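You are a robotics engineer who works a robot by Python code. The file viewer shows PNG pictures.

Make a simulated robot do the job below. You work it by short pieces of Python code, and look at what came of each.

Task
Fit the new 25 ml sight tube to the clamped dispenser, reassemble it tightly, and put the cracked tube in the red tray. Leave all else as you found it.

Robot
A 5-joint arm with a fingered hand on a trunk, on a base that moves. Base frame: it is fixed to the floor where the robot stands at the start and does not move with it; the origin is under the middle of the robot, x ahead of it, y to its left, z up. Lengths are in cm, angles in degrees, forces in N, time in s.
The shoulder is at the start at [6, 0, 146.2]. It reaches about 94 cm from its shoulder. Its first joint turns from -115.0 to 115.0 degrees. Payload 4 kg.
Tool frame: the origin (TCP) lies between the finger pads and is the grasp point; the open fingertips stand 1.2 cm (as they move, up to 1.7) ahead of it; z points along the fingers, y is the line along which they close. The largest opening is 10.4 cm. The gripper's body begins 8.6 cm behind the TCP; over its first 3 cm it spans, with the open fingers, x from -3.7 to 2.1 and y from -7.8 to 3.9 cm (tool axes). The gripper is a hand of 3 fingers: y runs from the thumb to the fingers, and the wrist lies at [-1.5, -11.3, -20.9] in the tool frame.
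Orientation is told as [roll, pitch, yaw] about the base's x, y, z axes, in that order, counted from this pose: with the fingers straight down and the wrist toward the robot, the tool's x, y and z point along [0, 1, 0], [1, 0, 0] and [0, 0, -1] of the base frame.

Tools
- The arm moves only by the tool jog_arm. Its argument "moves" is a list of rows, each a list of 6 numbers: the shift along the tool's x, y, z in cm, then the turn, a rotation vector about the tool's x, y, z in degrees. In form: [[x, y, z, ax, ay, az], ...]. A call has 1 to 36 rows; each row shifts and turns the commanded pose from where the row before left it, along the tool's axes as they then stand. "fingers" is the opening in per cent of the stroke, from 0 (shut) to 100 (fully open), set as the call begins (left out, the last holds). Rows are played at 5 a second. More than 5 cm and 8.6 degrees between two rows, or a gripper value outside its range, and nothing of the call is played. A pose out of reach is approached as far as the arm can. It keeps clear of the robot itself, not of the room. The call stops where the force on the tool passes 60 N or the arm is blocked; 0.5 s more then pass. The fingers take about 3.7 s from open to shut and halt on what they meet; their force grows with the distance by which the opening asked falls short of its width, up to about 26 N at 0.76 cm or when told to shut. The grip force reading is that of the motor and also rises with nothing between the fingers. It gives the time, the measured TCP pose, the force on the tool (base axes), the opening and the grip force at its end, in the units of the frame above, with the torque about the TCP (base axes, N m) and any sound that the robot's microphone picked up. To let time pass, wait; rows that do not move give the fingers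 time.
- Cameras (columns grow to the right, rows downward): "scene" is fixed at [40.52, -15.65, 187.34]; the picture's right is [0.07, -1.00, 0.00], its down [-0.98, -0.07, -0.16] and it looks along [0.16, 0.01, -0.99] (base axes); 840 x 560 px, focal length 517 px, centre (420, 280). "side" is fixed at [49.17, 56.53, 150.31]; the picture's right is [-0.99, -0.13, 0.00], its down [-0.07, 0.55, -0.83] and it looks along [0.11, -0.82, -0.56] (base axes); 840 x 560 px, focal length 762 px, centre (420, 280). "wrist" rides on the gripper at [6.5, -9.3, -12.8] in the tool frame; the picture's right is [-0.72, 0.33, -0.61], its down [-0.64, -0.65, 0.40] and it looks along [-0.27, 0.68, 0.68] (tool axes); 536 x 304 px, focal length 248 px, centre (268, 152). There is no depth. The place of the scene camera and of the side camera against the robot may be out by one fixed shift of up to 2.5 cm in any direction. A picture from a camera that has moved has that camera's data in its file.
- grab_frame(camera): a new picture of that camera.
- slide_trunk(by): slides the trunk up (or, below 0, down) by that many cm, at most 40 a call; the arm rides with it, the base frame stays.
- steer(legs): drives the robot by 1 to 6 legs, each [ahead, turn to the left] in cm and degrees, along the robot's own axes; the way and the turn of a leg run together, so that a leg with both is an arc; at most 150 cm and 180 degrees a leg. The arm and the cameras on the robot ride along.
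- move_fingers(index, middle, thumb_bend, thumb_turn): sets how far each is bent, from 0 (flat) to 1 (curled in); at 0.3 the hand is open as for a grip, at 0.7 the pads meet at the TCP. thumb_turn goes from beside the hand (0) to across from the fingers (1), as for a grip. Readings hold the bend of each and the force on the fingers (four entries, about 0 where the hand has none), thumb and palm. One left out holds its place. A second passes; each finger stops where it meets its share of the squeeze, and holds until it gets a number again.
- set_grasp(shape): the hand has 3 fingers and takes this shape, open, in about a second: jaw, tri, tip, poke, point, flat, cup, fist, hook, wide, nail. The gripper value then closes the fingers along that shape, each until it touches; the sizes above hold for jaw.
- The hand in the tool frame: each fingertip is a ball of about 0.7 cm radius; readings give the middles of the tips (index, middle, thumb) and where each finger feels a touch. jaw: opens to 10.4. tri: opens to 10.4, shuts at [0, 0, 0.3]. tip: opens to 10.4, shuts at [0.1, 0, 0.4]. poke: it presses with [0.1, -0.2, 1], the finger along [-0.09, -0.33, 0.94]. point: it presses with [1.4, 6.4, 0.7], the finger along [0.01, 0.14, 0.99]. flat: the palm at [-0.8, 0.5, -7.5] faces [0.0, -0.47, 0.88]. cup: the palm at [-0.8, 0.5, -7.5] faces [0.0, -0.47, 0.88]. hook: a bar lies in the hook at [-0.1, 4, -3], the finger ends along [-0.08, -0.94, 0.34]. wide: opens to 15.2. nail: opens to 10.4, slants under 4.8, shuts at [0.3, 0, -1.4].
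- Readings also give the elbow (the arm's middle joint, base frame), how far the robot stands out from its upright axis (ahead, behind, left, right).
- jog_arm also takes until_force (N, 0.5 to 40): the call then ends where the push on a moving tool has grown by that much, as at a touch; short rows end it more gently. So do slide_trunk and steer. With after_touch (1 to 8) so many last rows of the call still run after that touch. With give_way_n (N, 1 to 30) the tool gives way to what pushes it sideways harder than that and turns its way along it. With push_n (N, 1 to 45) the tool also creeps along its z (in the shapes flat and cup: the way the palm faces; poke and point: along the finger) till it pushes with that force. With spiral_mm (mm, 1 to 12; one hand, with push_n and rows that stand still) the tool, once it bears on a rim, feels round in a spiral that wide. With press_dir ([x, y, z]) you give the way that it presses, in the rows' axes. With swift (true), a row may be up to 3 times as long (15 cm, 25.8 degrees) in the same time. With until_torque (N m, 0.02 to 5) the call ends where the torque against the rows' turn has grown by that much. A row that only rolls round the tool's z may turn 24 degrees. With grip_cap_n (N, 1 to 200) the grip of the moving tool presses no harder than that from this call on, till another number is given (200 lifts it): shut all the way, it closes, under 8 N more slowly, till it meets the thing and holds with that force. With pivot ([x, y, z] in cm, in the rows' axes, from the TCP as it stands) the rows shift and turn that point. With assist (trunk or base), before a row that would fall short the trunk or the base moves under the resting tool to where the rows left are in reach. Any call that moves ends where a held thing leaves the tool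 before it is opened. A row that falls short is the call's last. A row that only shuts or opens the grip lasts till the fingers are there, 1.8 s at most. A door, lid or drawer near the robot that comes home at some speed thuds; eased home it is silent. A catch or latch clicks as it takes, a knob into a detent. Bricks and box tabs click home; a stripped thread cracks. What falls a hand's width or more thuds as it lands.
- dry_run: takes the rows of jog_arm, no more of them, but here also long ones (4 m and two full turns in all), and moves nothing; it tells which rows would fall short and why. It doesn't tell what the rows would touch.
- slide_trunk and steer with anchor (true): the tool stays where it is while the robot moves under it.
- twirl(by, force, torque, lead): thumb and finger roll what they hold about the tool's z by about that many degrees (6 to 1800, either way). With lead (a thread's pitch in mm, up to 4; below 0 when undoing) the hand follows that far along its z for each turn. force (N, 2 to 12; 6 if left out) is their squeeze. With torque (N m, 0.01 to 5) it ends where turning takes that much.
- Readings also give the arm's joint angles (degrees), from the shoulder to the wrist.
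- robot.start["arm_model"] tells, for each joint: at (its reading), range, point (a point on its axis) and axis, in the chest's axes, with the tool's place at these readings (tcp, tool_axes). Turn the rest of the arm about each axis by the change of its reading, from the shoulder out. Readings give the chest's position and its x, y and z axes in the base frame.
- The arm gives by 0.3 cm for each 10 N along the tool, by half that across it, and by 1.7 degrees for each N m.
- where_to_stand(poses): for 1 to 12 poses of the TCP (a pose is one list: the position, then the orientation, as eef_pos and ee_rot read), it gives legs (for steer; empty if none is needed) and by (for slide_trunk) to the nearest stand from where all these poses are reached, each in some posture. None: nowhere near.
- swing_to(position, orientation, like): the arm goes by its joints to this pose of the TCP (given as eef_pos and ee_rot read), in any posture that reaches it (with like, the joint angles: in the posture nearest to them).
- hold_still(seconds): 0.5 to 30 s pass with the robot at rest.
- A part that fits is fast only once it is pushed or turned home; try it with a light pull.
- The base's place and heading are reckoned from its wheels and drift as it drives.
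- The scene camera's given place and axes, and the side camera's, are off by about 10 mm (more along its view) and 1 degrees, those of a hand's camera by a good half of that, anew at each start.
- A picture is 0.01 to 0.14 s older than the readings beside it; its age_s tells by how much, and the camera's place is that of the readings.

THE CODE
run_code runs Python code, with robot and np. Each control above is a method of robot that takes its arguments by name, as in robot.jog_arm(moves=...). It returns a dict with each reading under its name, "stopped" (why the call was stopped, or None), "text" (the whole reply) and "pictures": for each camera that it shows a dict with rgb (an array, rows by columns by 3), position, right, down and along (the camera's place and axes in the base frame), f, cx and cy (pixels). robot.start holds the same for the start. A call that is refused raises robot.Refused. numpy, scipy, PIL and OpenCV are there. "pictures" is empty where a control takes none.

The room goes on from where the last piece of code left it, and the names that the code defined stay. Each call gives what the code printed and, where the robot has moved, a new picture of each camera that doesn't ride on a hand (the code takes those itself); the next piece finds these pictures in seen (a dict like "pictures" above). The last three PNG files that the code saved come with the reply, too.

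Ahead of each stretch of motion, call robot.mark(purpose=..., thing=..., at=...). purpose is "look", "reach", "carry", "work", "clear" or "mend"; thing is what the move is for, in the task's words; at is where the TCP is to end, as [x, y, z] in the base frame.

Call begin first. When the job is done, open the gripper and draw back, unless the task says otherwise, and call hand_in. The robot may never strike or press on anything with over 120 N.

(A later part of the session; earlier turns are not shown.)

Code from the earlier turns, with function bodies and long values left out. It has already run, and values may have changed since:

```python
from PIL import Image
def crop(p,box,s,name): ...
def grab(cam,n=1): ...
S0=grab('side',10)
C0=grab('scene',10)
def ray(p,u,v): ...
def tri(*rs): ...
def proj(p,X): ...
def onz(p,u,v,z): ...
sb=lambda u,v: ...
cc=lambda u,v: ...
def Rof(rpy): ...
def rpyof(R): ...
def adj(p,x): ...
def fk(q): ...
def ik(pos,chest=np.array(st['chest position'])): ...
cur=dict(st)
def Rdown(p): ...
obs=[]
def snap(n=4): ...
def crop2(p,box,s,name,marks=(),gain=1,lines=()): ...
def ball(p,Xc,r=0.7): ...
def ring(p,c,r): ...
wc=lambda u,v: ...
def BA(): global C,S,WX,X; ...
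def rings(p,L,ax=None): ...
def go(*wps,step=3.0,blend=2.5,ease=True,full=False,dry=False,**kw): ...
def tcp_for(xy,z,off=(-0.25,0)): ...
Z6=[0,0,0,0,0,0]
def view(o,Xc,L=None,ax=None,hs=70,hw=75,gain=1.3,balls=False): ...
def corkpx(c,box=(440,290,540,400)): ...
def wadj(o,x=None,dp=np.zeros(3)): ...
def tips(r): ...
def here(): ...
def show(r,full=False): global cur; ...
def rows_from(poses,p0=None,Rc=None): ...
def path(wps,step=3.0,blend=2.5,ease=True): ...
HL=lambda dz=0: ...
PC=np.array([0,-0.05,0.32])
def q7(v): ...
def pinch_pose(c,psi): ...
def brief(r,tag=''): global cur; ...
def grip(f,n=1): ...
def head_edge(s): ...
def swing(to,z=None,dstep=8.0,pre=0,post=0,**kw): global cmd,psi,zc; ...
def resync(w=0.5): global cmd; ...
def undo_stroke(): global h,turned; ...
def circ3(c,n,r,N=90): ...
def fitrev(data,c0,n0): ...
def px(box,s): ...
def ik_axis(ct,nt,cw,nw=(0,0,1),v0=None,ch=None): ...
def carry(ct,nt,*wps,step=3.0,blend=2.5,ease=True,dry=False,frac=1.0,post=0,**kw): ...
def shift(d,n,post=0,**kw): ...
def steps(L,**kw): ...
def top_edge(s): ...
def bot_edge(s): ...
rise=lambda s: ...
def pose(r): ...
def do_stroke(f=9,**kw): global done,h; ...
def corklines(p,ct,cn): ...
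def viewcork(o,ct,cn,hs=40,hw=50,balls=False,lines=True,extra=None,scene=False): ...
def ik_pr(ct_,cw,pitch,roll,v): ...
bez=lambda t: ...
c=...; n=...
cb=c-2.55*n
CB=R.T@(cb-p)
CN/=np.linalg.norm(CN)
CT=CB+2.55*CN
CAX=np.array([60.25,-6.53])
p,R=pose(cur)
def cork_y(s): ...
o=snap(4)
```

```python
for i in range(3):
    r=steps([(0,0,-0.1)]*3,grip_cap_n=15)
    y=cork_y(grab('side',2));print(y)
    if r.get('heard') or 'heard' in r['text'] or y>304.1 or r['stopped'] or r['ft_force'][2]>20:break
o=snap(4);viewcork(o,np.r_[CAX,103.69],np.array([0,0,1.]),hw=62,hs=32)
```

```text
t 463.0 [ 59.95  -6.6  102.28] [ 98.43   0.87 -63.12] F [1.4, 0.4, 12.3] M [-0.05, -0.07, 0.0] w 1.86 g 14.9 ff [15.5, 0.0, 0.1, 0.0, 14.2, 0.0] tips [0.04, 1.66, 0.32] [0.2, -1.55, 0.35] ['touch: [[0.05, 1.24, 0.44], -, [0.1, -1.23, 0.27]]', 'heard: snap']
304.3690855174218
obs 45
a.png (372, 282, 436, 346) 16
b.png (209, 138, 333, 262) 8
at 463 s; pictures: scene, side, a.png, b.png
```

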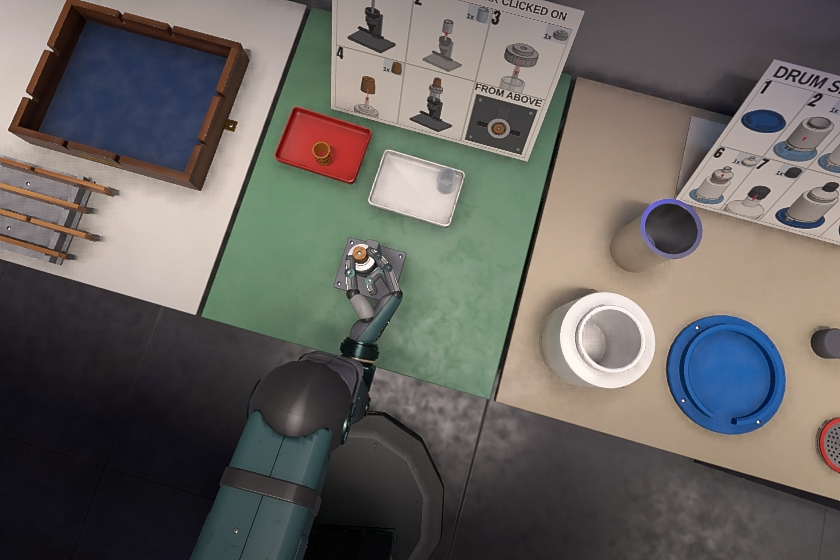

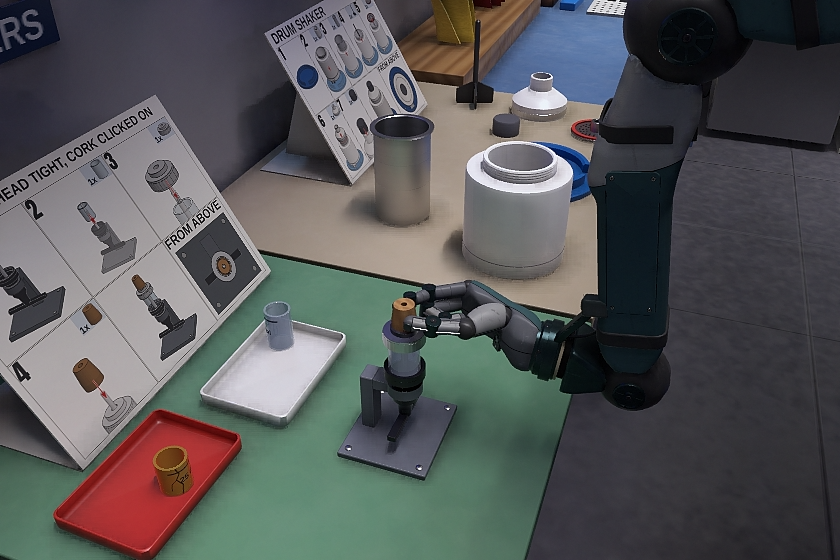

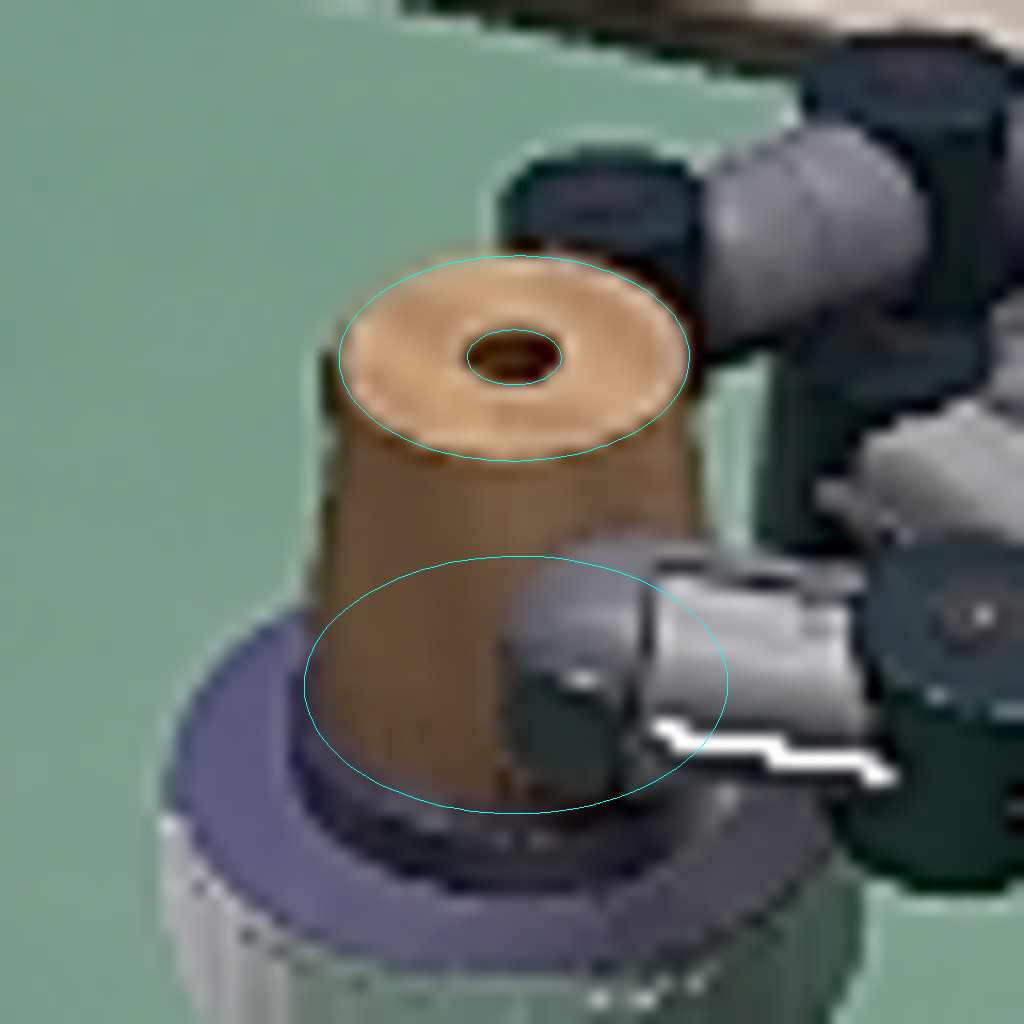

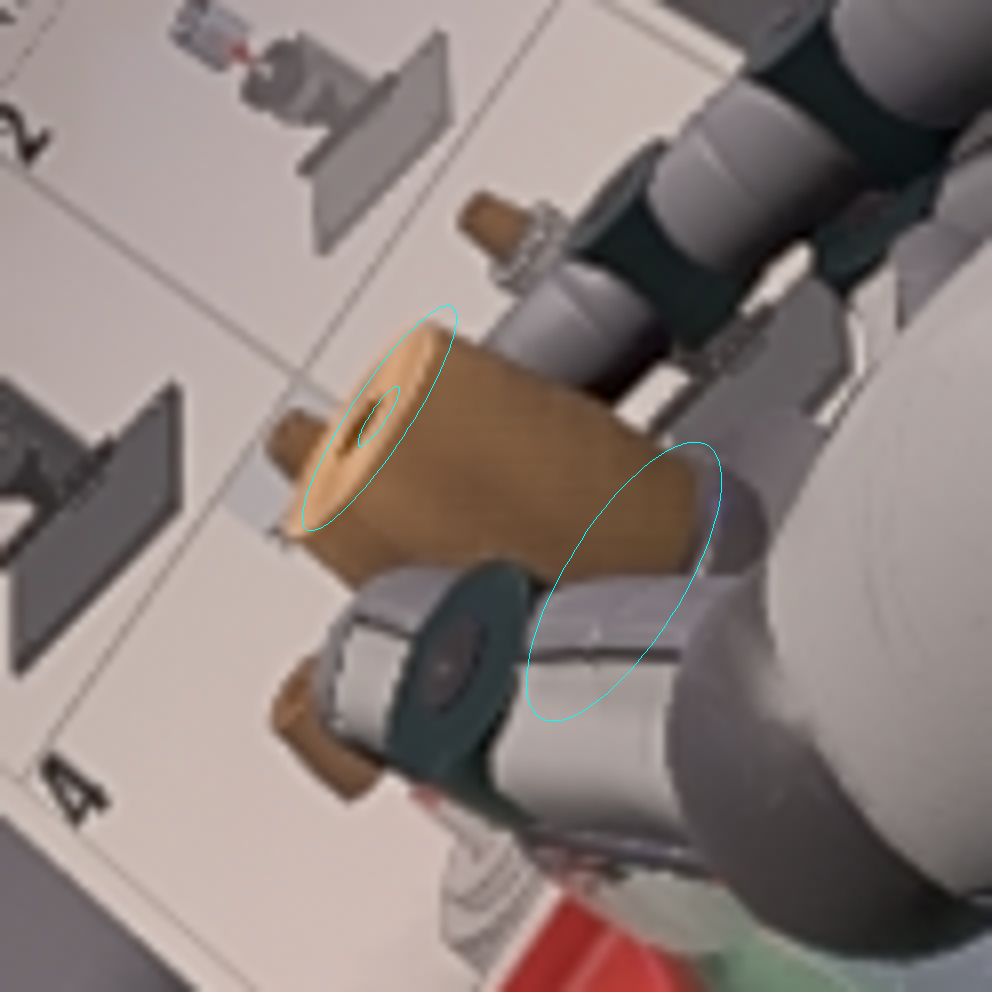

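```python
r=steps([(0,0,0.21)]*4+[(0,0,0)]*2,grip_cap_n=7)
print(cork_y(grab('side',3)))
```

```text
t 464.5 [ 59.92  -6.6  102.58] [ 98.04   1.17 -63.13] F [0.1, -0.3, -2.5] M [-0.03, 0.01, -0.02] w 1.83 g 7.1 ff [6.9, 0.1, 0.0, 0.0, 7.3, 0.1] tips [-0.02, 1.68, 0.44] [-0.09, -1.64, 0.35] ['mean force: [0.22, 0.16, -1.74]', 'touch: [[-0.04, 1.21, 0.44], -, [-0.13, -1.09, 0.28]]']
304.4029779321283
at 465 s; pictures: scene, side
```

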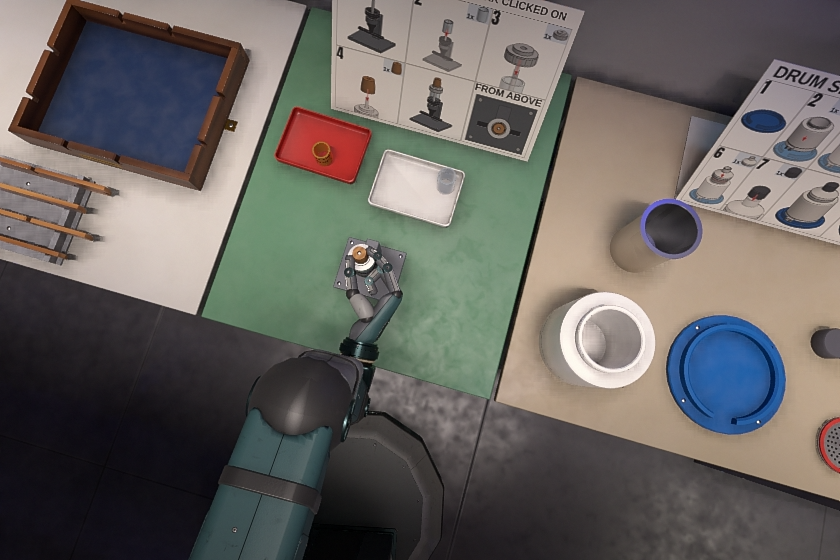

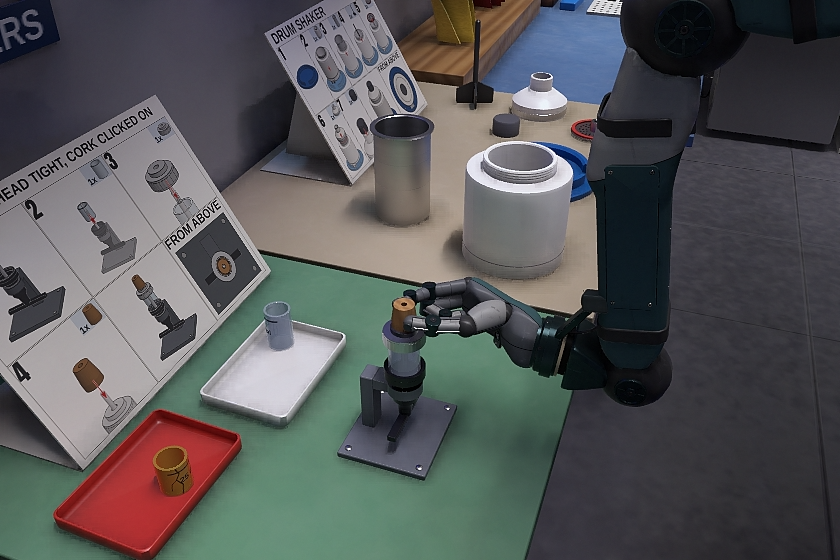

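```python
p,R=pose(cur);v=np.array(cur['joint angles'])[[0,1,3,5,6]];pitch=v[1:4].sum();roll=v[4];a0=p+R@PC;PP=[]
for t in np.linspace(0,1,10)[1:]:
    s=0.3*t+0.7*(3*t*t-2*t**3)
    pp,RR,v=ik_pr(PC,a0+np.array([-11*s,-4*s,9*s]),pitch+14*s,roll,v);PP.append((pp,RR))
rows=rows_from(PP);d=robot.dry_run(moves=rows);print(v,d['text'])
assert d['text'].startswith('every row')
robot.mark(purpose='clear',thing='cork',at=PP[-1][0].tolist())
brief(robot.jog_arm(moves=[Z6],fingers=42))
brief(robot.jog_arm(moves=rows,fingers=100))
o=snap(8);print(cork_y(o['s']),cork_y(S0),rise(o['s']))
im=Image.new('RGB',(1400,980));im.paste(crop2(S0,(350,285,450,425),7,None),(0,0));im.paste(crop2(o['s'],(350,285,450,425),7,None),(700,0));im.save('a.png')
Image.fromarray(np.clip(np.abs(o['c']['rgb']-C0['rgb'])*3,0,255).astype(np.uint8)).save('b.png')
crop2(o['w'],(0,0,536,304),3,'c.png')
```

```text
[  18.16   80.55  127.87 -110.12   95.8 ] every row is in reach
fingertips at the last pose, as now bent (base frame): [[49.7, -12.1, 111.3], [43.1, -12.2, 111.1], [48.5, -8.9, 111.8]]
 t 465.8 [ 59.9   -6.61 102.6 ] [ 98.12   1.11 -63.13] F [0.7, -0.3, 0.1] M [-0.02, -0.03, 0.01] w 4.26 g 0.1 ff [0.0, 0.1, 0.0, 0.0, 0.0, 0.0] tips [-0.04, 2.94, 0.48] [0.05, -2.99, 0.27] ['mean force: [-0.15, -0.04, -0.99]']
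 t 468.0 [ 48.81 -10.59 111.62] [ 86.87   9.54 -71.98] F [0.4, 0.1, -0.2] M [0.01, 0.02, 0.01] w 10.17 g 0.1 ff [0.0, 0.0, 0.0, 0.0, 0.0, 0.0] tips [-0.01, 5.85, 0.21] [0.07, -6.07, 0.2] []
obs 46
304.40079188772444 304.40759161013125 0.0032796472829069723
at 468 s; pictures: scene, side, a.png, b.png, c.png
```

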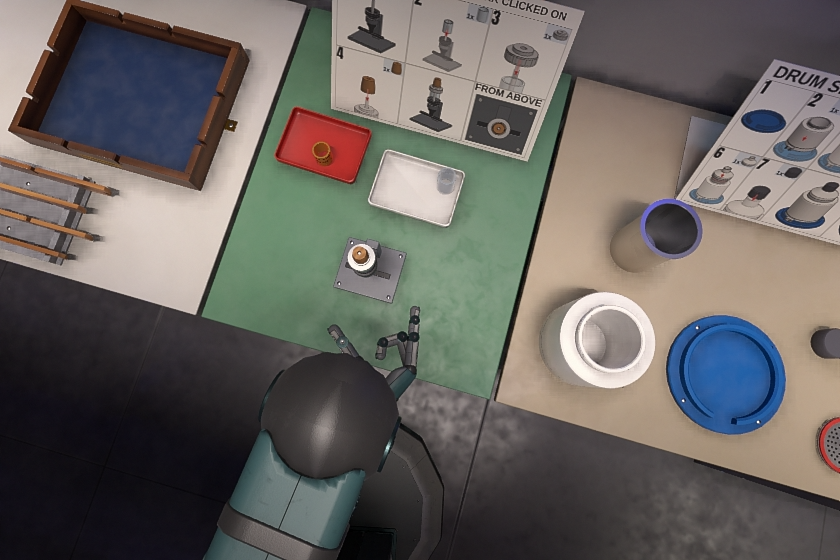

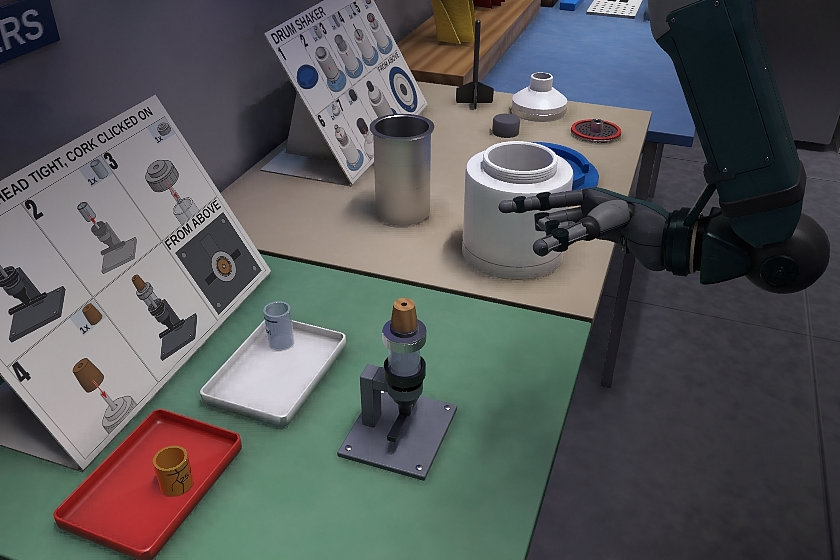

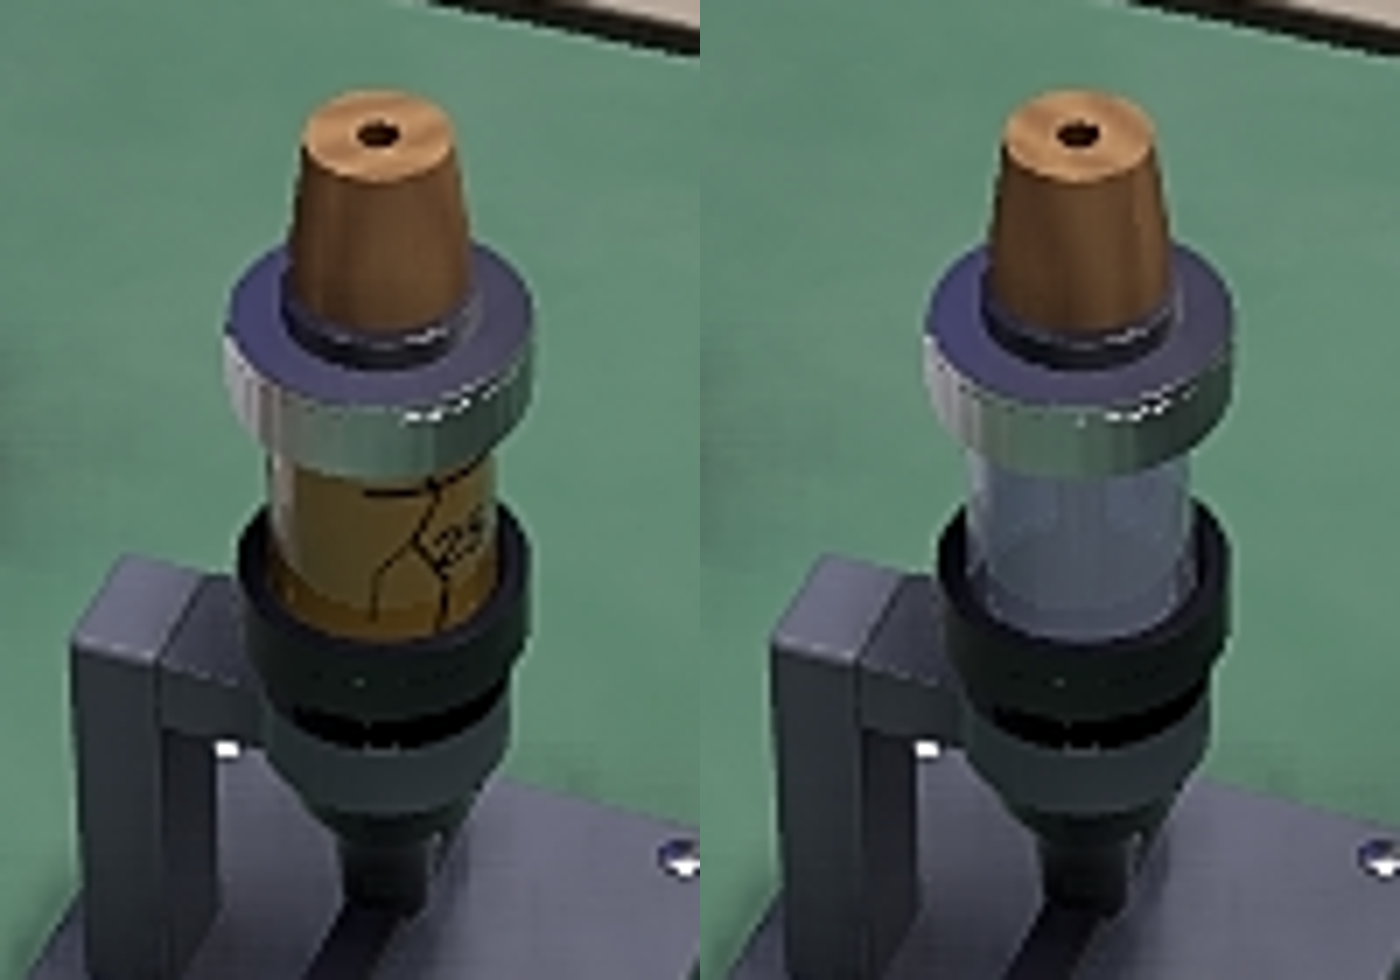

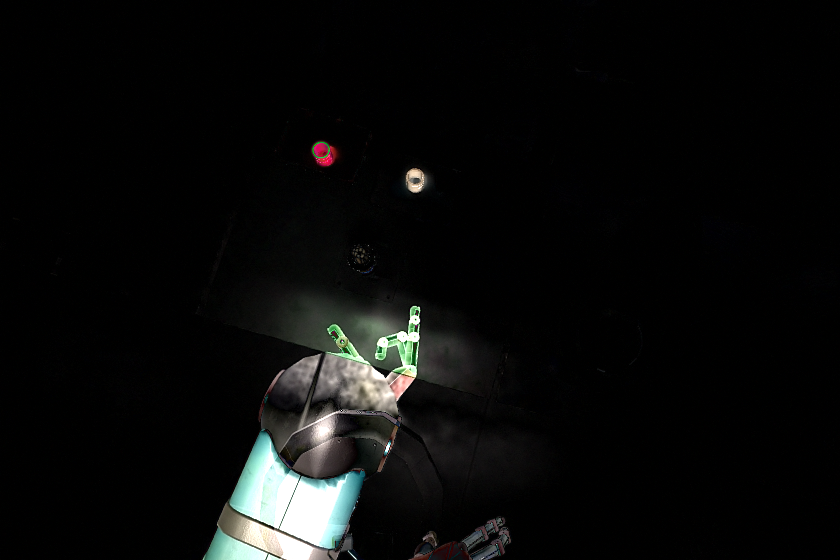

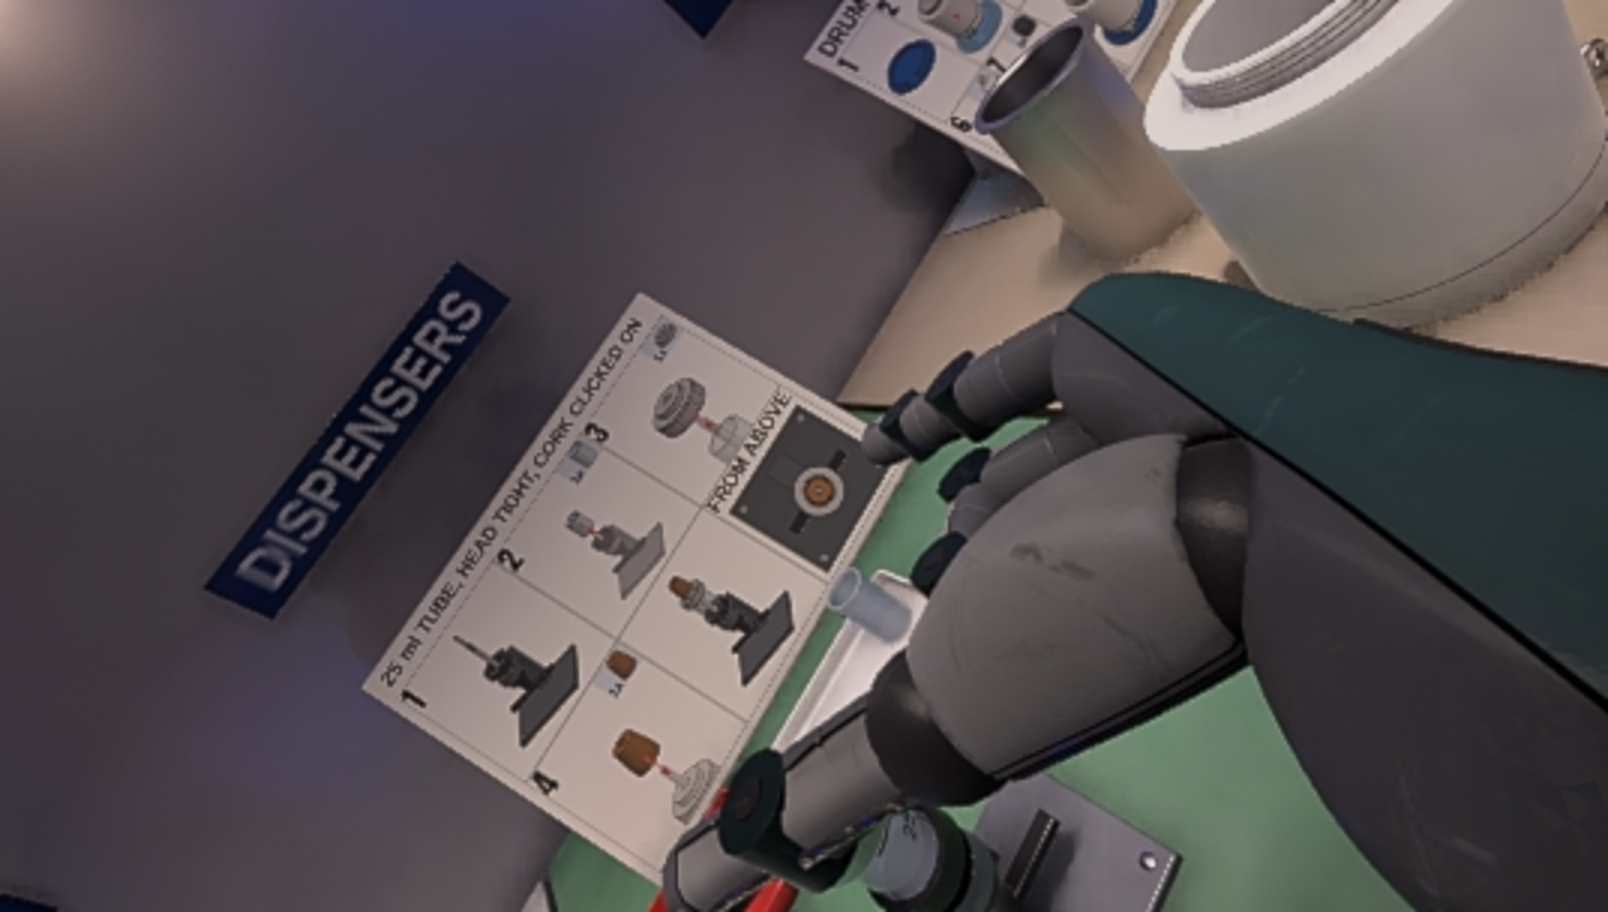

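Request:
hand_in()

```text
Handed in.
```

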